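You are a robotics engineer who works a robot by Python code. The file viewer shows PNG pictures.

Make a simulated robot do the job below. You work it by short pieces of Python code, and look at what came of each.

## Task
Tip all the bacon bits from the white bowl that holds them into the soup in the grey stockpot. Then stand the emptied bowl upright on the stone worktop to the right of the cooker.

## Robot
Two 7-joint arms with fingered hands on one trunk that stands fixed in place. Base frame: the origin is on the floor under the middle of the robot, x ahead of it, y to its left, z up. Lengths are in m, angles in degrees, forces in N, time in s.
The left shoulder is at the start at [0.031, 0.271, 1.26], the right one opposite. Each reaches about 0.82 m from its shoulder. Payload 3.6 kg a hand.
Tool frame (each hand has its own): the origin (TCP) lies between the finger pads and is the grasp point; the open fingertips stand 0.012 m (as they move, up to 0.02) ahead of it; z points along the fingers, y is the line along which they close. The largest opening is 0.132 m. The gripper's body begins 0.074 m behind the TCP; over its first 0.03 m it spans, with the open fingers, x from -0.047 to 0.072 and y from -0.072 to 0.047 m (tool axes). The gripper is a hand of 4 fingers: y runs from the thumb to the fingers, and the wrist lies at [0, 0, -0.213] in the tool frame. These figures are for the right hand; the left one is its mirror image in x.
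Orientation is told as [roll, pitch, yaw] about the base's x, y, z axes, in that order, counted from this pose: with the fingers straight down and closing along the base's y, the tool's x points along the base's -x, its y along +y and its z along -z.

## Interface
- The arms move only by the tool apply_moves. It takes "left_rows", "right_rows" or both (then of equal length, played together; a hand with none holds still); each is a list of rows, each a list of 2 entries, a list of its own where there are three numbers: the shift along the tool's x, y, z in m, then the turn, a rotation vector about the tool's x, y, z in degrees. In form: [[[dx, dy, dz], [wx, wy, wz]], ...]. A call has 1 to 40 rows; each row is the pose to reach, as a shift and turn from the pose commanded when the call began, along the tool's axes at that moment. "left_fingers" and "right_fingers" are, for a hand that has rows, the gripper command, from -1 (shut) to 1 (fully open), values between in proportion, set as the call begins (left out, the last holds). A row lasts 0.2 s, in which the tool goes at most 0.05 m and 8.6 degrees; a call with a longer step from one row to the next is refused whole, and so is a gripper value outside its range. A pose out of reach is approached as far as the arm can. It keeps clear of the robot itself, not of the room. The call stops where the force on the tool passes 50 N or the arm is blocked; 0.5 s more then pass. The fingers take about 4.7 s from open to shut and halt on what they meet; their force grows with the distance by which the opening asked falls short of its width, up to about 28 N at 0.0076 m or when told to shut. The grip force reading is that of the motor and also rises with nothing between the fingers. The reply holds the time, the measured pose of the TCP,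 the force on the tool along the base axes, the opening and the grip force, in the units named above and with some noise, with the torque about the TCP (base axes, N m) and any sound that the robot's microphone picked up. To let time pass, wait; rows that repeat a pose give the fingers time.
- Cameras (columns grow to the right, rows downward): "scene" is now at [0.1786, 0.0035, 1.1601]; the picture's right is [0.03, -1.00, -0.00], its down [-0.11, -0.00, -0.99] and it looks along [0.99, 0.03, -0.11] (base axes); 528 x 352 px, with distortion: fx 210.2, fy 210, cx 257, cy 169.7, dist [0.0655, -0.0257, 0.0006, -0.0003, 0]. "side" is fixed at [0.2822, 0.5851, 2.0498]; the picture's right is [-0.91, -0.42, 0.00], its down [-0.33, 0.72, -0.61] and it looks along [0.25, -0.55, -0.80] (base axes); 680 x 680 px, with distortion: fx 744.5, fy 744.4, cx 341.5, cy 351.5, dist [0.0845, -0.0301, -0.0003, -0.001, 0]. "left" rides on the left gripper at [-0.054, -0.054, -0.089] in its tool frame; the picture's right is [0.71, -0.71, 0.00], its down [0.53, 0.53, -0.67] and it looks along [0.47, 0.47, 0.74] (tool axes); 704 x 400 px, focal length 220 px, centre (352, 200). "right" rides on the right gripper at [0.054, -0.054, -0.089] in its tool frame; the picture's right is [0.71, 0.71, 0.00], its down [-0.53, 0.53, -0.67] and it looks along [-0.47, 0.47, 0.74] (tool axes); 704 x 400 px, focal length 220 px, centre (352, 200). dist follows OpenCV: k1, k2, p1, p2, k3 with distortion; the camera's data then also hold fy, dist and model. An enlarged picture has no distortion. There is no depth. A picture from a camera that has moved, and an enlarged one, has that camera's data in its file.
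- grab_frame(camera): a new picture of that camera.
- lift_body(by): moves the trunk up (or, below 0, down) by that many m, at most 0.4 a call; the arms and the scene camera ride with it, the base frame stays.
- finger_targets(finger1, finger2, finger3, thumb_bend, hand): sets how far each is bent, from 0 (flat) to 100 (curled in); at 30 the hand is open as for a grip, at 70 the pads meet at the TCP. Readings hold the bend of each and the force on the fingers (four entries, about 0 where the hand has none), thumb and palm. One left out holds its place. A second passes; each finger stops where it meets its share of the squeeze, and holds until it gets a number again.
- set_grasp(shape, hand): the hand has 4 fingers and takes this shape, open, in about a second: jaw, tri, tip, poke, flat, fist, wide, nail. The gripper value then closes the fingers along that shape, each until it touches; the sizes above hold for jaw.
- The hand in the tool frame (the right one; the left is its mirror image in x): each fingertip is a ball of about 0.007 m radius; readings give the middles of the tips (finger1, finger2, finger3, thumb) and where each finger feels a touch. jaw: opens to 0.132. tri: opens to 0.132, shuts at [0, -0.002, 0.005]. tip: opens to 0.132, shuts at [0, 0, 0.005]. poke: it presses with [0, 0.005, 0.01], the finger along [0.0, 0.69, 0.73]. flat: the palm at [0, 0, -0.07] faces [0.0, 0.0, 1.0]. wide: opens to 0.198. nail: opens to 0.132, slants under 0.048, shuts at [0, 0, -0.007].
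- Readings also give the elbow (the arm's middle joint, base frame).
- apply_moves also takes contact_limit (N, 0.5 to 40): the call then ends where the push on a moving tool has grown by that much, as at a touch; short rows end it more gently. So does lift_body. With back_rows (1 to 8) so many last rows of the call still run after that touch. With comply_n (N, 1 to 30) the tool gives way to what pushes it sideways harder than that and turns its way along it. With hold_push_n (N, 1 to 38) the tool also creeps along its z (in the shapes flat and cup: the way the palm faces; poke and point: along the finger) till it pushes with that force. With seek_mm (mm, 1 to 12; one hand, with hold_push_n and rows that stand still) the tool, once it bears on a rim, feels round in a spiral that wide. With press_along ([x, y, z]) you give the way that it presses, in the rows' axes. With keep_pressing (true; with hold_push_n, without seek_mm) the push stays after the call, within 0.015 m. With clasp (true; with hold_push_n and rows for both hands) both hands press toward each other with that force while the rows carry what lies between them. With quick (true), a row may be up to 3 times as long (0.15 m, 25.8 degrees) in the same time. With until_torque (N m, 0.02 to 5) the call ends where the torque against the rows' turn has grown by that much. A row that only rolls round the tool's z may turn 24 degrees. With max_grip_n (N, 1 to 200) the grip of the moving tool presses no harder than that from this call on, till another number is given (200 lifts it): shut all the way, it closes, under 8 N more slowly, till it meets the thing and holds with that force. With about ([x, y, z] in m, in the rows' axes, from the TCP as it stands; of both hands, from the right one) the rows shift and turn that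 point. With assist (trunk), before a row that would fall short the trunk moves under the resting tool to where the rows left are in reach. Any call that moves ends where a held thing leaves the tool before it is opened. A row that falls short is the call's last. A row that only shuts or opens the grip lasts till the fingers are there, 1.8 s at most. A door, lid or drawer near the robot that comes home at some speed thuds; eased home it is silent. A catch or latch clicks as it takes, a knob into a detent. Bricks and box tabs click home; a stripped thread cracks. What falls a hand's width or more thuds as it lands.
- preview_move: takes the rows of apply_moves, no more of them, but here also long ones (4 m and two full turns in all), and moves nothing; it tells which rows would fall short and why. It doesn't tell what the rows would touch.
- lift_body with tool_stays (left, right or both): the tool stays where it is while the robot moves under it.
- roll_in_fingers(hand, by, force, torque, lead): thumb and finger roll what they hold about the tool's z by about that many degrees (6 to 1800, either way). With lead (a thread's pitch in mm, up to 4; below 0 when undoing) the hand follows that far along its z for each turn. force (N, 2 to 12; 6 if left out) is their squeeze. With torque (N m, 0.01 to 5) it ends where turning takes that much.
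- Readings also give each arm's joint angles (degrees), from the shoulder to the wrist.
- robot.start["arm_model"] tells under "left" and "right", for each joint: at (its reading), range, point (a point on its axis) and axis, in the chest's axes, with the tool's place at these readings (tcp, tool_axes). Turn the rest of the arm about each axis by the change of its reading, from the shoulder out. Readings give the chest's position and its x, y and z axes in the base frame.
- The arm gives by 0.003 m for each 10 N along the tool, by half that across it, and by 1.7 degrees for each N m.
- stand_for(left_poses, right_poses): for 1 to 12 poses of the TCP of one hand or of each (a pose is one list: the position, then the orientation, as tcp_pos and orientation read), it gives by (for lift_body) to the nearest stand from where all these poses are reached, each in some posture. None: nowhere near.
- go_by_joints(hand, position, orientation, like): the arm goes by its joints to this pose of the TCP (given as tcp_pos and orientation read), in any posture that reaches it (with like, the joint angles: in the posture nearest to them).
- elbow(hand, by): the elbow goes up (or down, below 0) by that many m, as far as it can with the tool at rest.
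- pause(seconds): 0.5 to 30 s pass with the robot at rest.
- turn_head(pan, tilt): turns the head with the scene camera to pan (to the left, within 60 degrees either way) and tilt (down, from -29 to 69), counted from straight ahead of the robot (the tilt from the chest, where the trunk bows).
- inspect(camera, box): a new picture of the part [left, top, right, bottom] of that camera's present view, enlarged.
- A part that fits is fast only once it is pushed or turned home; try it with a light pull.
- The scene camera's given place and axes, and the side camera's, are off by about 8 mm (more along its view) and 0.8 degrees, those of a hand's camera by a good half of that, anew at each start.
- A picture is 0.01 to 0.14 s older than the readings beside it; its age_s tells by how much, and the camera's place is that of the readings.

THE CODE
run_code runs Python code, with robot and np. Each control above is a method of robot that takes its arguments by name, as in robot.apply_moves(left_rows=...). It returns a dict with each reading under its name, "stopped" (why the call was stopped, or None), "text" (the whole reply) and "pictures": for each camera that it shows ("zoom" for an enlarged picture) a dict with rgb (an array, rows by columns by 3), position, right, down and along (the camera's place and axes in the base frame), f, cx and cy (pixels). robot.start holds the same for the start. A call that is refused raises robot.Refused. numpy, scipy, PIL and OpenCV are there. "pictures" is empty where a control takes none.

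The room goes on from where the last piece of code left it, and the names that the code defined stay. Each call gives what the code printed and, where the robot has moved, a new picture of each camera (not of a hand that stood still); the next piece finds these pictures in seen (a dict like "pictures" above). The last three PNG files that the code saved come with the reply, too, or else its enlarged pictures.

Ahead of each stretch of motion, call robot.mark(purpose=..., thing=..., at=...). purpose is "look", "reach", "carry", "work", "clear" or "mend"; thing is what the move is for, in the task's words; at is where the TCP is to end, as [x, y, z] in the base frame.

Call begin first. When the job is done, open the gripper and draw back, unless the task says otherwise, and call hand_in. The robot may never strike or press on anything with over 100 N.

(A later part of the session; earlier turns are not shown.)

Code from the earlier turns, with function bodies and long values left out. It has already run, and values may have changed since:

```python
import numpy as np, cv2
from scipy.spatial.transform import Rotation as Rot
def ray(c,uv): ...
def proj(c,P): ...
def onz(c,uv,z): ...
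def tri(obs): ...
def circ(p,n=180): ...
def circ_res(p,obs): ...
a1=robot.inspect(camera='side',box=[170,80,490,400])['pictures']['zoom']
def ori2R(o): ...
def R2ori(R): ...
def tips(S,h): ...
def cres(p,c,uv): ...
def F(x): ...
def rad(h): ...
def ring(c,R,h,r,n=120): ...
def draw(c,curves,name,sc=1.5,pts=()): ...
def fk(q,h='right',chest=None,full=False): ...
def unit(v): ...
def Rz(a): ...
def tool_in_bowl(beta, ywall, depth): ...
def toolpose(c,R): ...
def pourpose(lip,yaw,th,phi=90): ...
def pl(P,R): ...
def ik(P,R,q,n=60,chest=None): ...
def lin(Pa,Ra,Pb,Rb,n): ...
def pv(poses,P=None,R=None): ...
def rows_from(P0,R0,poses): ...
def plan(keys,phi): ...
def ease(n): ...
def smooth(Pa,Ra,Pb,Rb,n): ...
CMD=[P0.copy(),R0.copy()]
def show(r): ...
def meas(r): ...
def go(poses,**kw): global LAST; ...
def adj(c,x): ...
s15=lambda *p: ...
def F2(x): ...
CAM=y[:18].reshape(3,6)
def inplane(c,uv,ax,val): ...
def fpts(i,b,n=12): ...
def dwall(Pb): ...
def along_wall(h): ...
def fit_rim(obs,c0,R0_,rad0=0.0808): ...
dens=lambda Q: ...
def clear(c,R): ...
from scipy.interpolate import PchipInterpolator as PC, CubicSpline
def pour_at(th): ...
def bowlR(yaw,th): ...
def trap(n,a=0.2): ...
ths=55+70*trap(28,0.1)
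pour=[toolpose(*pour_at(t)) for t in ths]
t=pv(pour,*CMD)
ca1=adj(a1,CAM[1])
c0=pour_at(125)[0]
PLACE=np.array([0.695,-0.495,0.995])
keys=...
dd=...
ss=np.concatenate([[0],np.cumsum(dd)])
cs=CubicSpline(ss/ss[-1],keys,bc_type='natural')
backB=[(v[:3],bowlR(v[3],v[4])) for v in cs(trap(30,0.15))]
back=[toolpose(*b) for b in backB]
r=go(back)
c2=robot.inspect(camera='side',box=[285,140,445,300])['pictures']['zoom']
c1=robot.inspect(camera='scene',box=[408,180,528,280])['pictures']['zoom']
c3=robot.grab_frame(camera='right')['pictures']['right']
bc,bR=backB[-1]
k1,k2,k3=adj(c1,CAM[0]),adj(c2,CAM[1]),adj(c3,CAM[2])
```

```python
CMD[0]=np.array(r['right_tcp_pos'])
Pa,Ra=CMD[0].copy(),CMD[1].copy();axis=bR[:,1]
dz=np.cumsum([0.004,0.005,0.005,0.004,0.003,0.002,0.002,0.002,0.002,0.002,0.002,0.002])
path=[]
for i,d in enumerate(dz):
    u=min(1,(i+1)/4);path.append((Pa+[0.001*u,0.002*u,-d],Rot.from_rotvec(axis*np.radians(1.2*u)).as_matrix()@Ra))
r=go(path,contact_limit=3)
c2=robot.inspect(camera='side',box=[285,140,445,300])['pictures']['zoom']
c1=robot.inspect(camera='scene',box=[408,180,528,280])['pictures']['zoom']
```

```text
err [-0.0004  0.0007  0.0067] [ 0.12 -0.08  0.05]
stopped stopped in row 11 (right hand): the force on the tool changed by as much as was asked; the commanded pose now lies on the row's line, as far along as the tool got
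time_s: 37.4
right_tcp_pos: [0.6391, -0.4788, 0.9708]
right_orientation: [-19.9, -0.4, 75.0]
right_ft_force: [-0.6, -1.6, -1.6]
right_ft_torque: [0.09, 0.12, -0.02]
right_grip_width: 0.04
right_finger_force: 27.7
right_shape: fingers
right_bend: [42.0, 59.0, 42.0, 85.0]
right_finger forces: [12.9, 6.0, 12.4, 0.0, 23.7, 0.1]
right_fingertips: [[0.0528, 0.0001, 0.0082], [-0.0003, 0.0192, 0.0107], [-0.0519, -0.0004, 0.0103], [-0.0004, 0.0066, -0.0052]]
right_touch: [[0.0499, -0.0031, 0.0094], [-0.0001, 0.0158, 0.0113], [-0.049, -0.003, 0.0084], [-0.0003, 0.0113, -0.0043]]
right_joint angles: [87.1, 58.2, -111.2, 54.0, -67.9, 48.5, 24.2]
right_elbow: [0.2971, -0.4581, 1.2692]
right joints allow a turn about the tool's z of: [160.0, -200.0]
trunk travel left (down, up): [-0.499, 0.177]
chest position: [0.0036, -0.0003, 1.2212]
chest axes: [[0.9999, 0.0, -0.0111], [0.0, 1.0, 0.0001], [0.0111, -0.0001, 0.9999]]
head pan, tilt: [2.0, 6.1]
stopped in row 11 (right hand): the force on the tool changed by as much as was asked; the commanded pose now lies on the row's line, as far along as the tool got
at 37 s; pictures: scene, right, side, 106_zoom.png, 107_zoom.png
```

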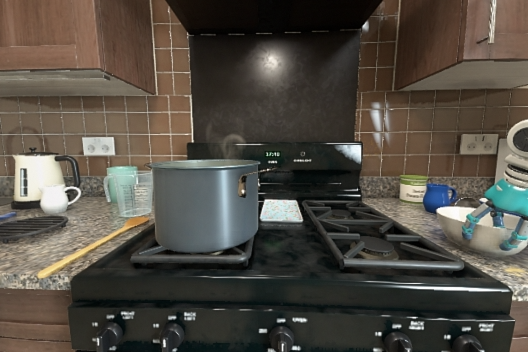

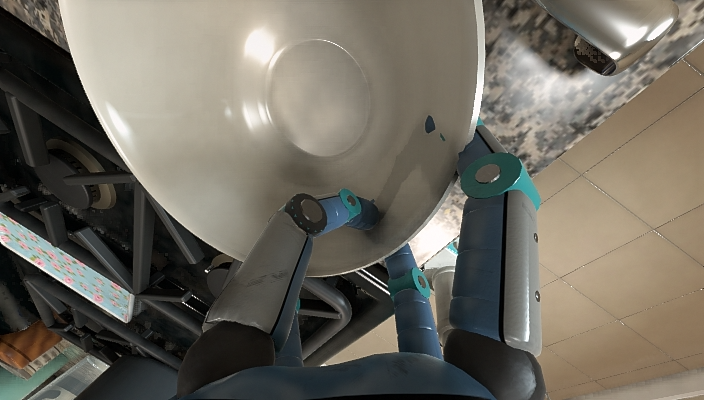

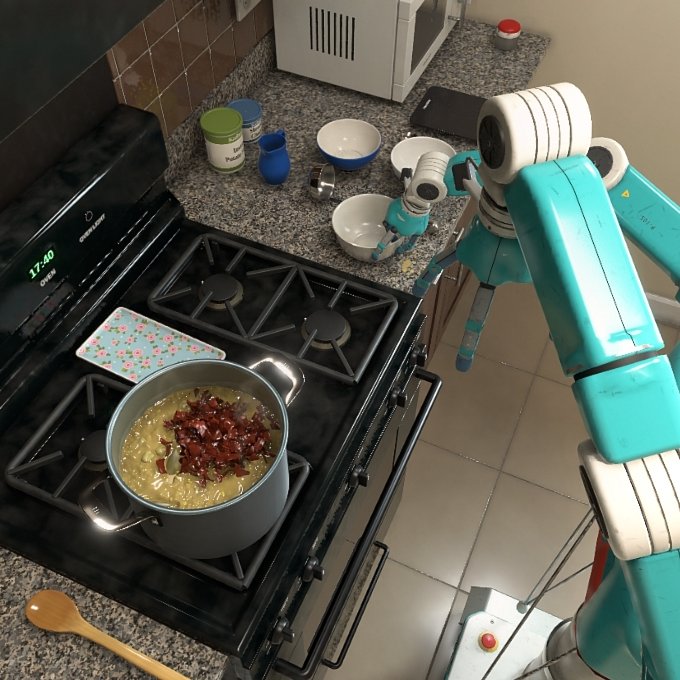

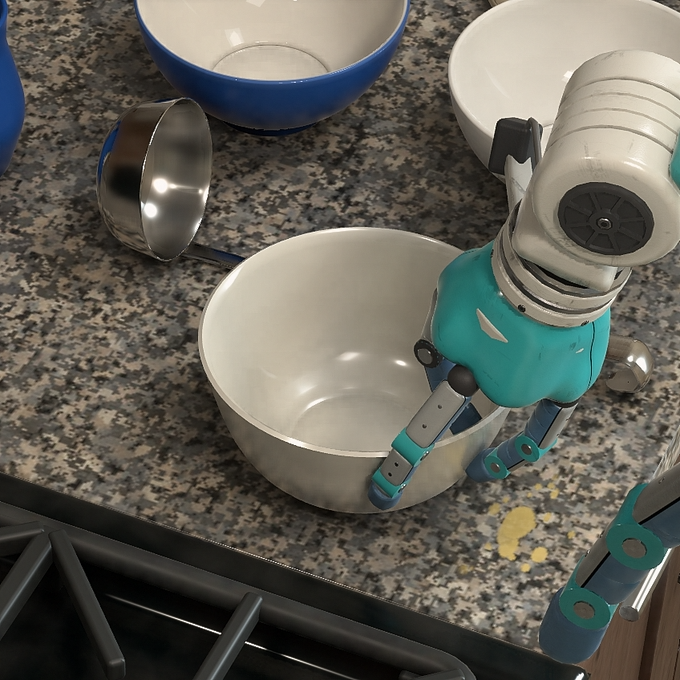

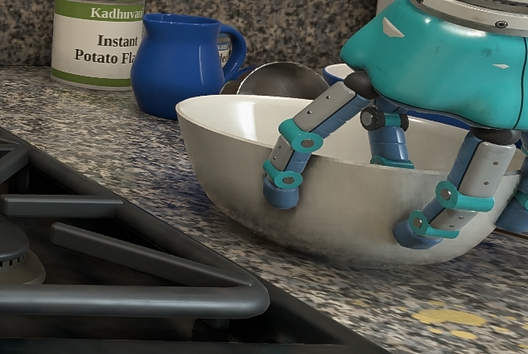

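```python
Pa,Ra=CMD[0].copy(),CMD[1].copy()
Pend=Pa+np.array([-0.10,0.025,0.19]);M=Pa-0.10*Ra[:,2]
robot.mark(purpose='clear',thing='emptied white bowl',at=[float(v) for v in Pend])
r=robot.finger_targets(finger1=30,finger2=30,finger3=30,thumb_bend=30,hand='right');show(r)
ft=np.array(r['right_fingertips'])
if max(r['right_finger forces'])<1 and ft[3,1]<-0.015 and ft[0,0]>0.063 and ft[2,0]<-0.063 and ft[1,1]>0.03:
    path=[((1-t)**2*Pa+2*t*(1-t)*M+t*t*Pend,Ra) for t in ease(10)]
    r=go(path,right_fingers=1)
c2=robot.inspect(camera='side',box=[285,140,445,300])['pictures']['zoom']
c1=robot.inspect(camera='scene',box=[408,180,528,280])['pictures']['zoom']
c4=robot.inspect(camera='side',box=[0,220,440,660])['pictures']['zoom']
```

```text
stopped None
time_s: 39.1
right_tcp_pos: [0.6402, -0.4801, 0.9699]
right_orientation: [-19.9, -0.3, 75.0]
right_ft_force: [0.0, 0.1, 0.2]
right_mean force: [-0.48, -0.07, -0.03]
right_ft_torque: [-0.02, 0.01, -0.01]
right_grip_width: 0.0886
right_finger_force: 0.0
right_shape: fingers
right_bend: [30.0, 30.0, 30.0, 30.0]
right_finger forces: [0.1, 0.0, 0.1, 0.0, 0.0, 0.0]
right_fingertips: [[0.0732, 0.0004, 0.0054], [0.0001, 0.0719, 0.0065], [-0.0731, -0.0001, 0.0047], [-0.0001, -0.0733, 0.0048]]
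right_joint angles: [87.0, 57.7, -111.0, 53.0, -67.7, 49.0, 23.8]
right_elbow: [0.2983, -0.4555, 1.2711]
trunk travel left (down, up): [-0.499, 0.177]
chest position: [0.0037, -0.0002, 1.2212]
chest axes: [[0.9999, 0.0, -0.0112], [0.0, 1.0, 0.0], [0.0112, 0.0, 0.9999]]
head pan, tilt: [2.0, 6.1]
err [ 0.0003  0.0005 -0.0009] [-0.1   0.03 -0.  ]
stopped None
time_s: 41.4
right_tcp_pos: [0.5394, -0.4533, 1.1599]
right_orientation: [-19.9, -0.3, 75.0]
right_ft_force: [-0.2, -0.4, 0.5]
right_ft_torque: [-0.03, 0.06, 0.0]
right_grip_width: 0.1316
right_finger_force: 0.1
right_shape: jaw
right_bend: [30.0, 30.0, 30.0, 30.0]
right_finger forces: [0.0, 0.2, 0.1, 0.0, 0.0, 0.0]
right_fingertips: [[0.0732, 0.0004, 0.0054], [0.0, 0.0715, 0.0047], [-0.0731, -0.0001, 0.0047], [-0.0001, -0.0733, 0.0048]]
right_joint angles: [115.8, 81.3, -114.1, 88.3, -75.5, 66.9, 39.2]
right_elbow: [0.1913, -0.5123, 1.3821]
right joints allow a turn about the tool's z of: [140.0, -210.0]
trunk travel left (down, up): [-0.499, 0.177]
chest position: [0.0027, -0.0003, 1.2222]
chest axes: [[0.9999, 0.0, -0.011], [0.0, 1.0, 0.0], [0.011, 0.0, 0.9999]]
head pan, tilt: [2.0, 6.1]
at 41 s; pictures: scene, right, side, 111_zoom.png, 112_zoom.png, 113_zoom.png
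```

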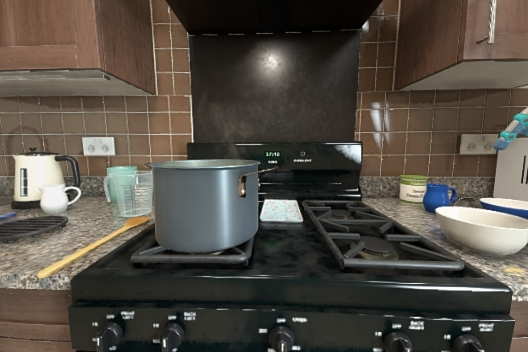

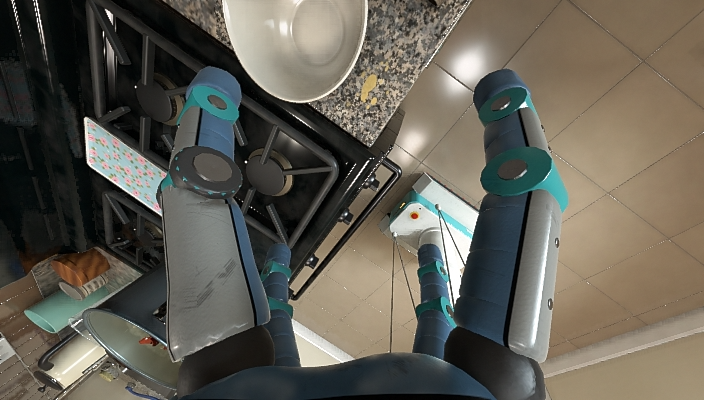

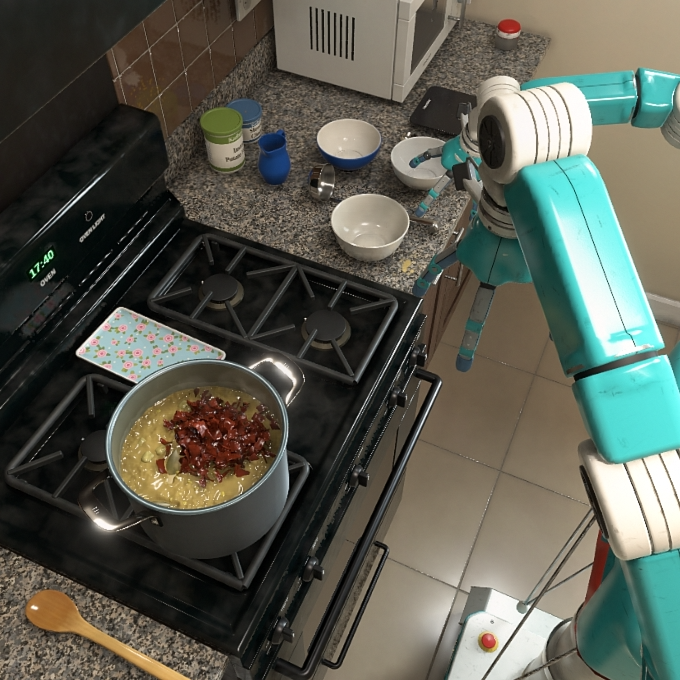

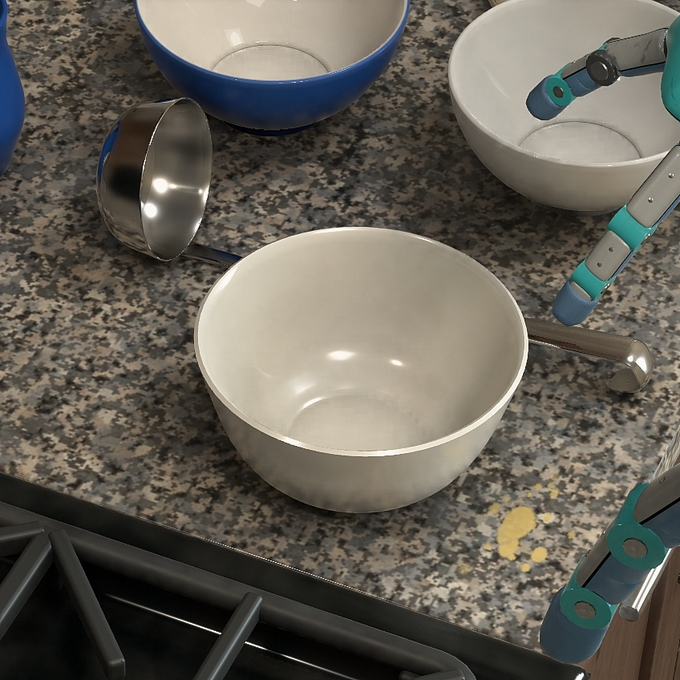

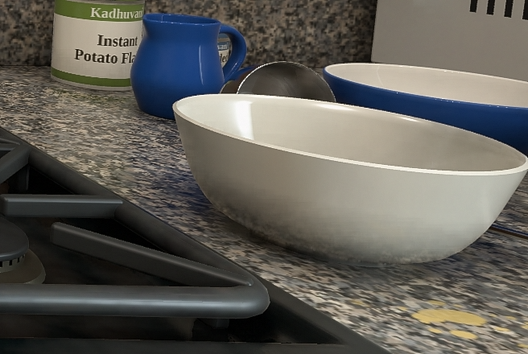

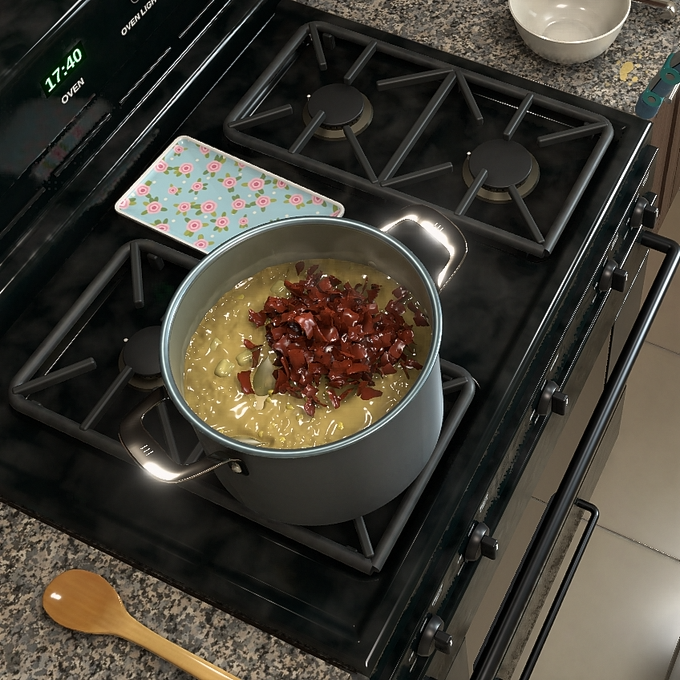

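```python
Fc,FR=fit_rim([(adj(c2,CAM[1]),[(194,338),(210,290),(260,249),(355,227),(440,240),(500,279),(528,335),(513,390),(460,435),(370,457),(280,441),(215,393)],0.0007),(adj(c1,CAM[0]),[(172,106),(220,94),(330,102),(450,128),(520,155),(500,175),(400,170),(300,152),(210,127)],0.002)],[0.697,-0.493,0.991],np.eye(3))
print(Fc.round(3),np.degrees(np.arccos(FR[2,2])).round(1))
zz=robot.inspect(camera='scene',box=[170,190,335,300])
zz=robot.inspect(camera='right',box=[200,0,420,125])
```

```text
rms 0.75
[ 0.695 -0.494  0.993] 0.2
at 41 s; pictures: 115_zoom.png, 116_zoom.png
```

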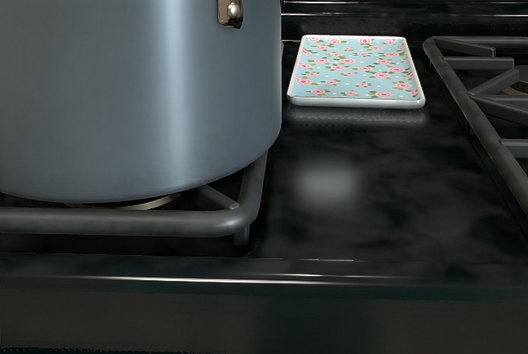

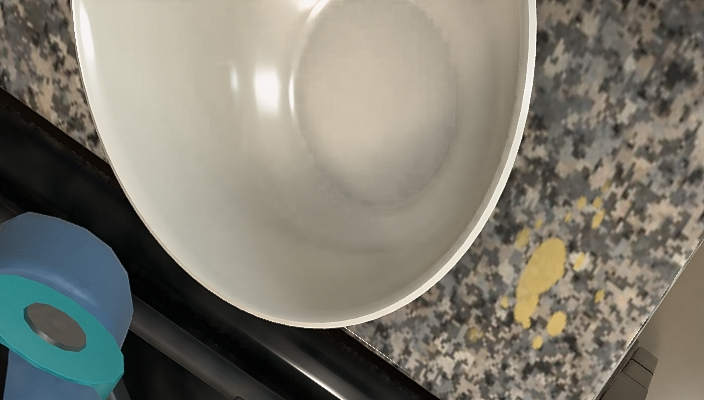

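Request:
hand_in()

```text
Handed in.
```

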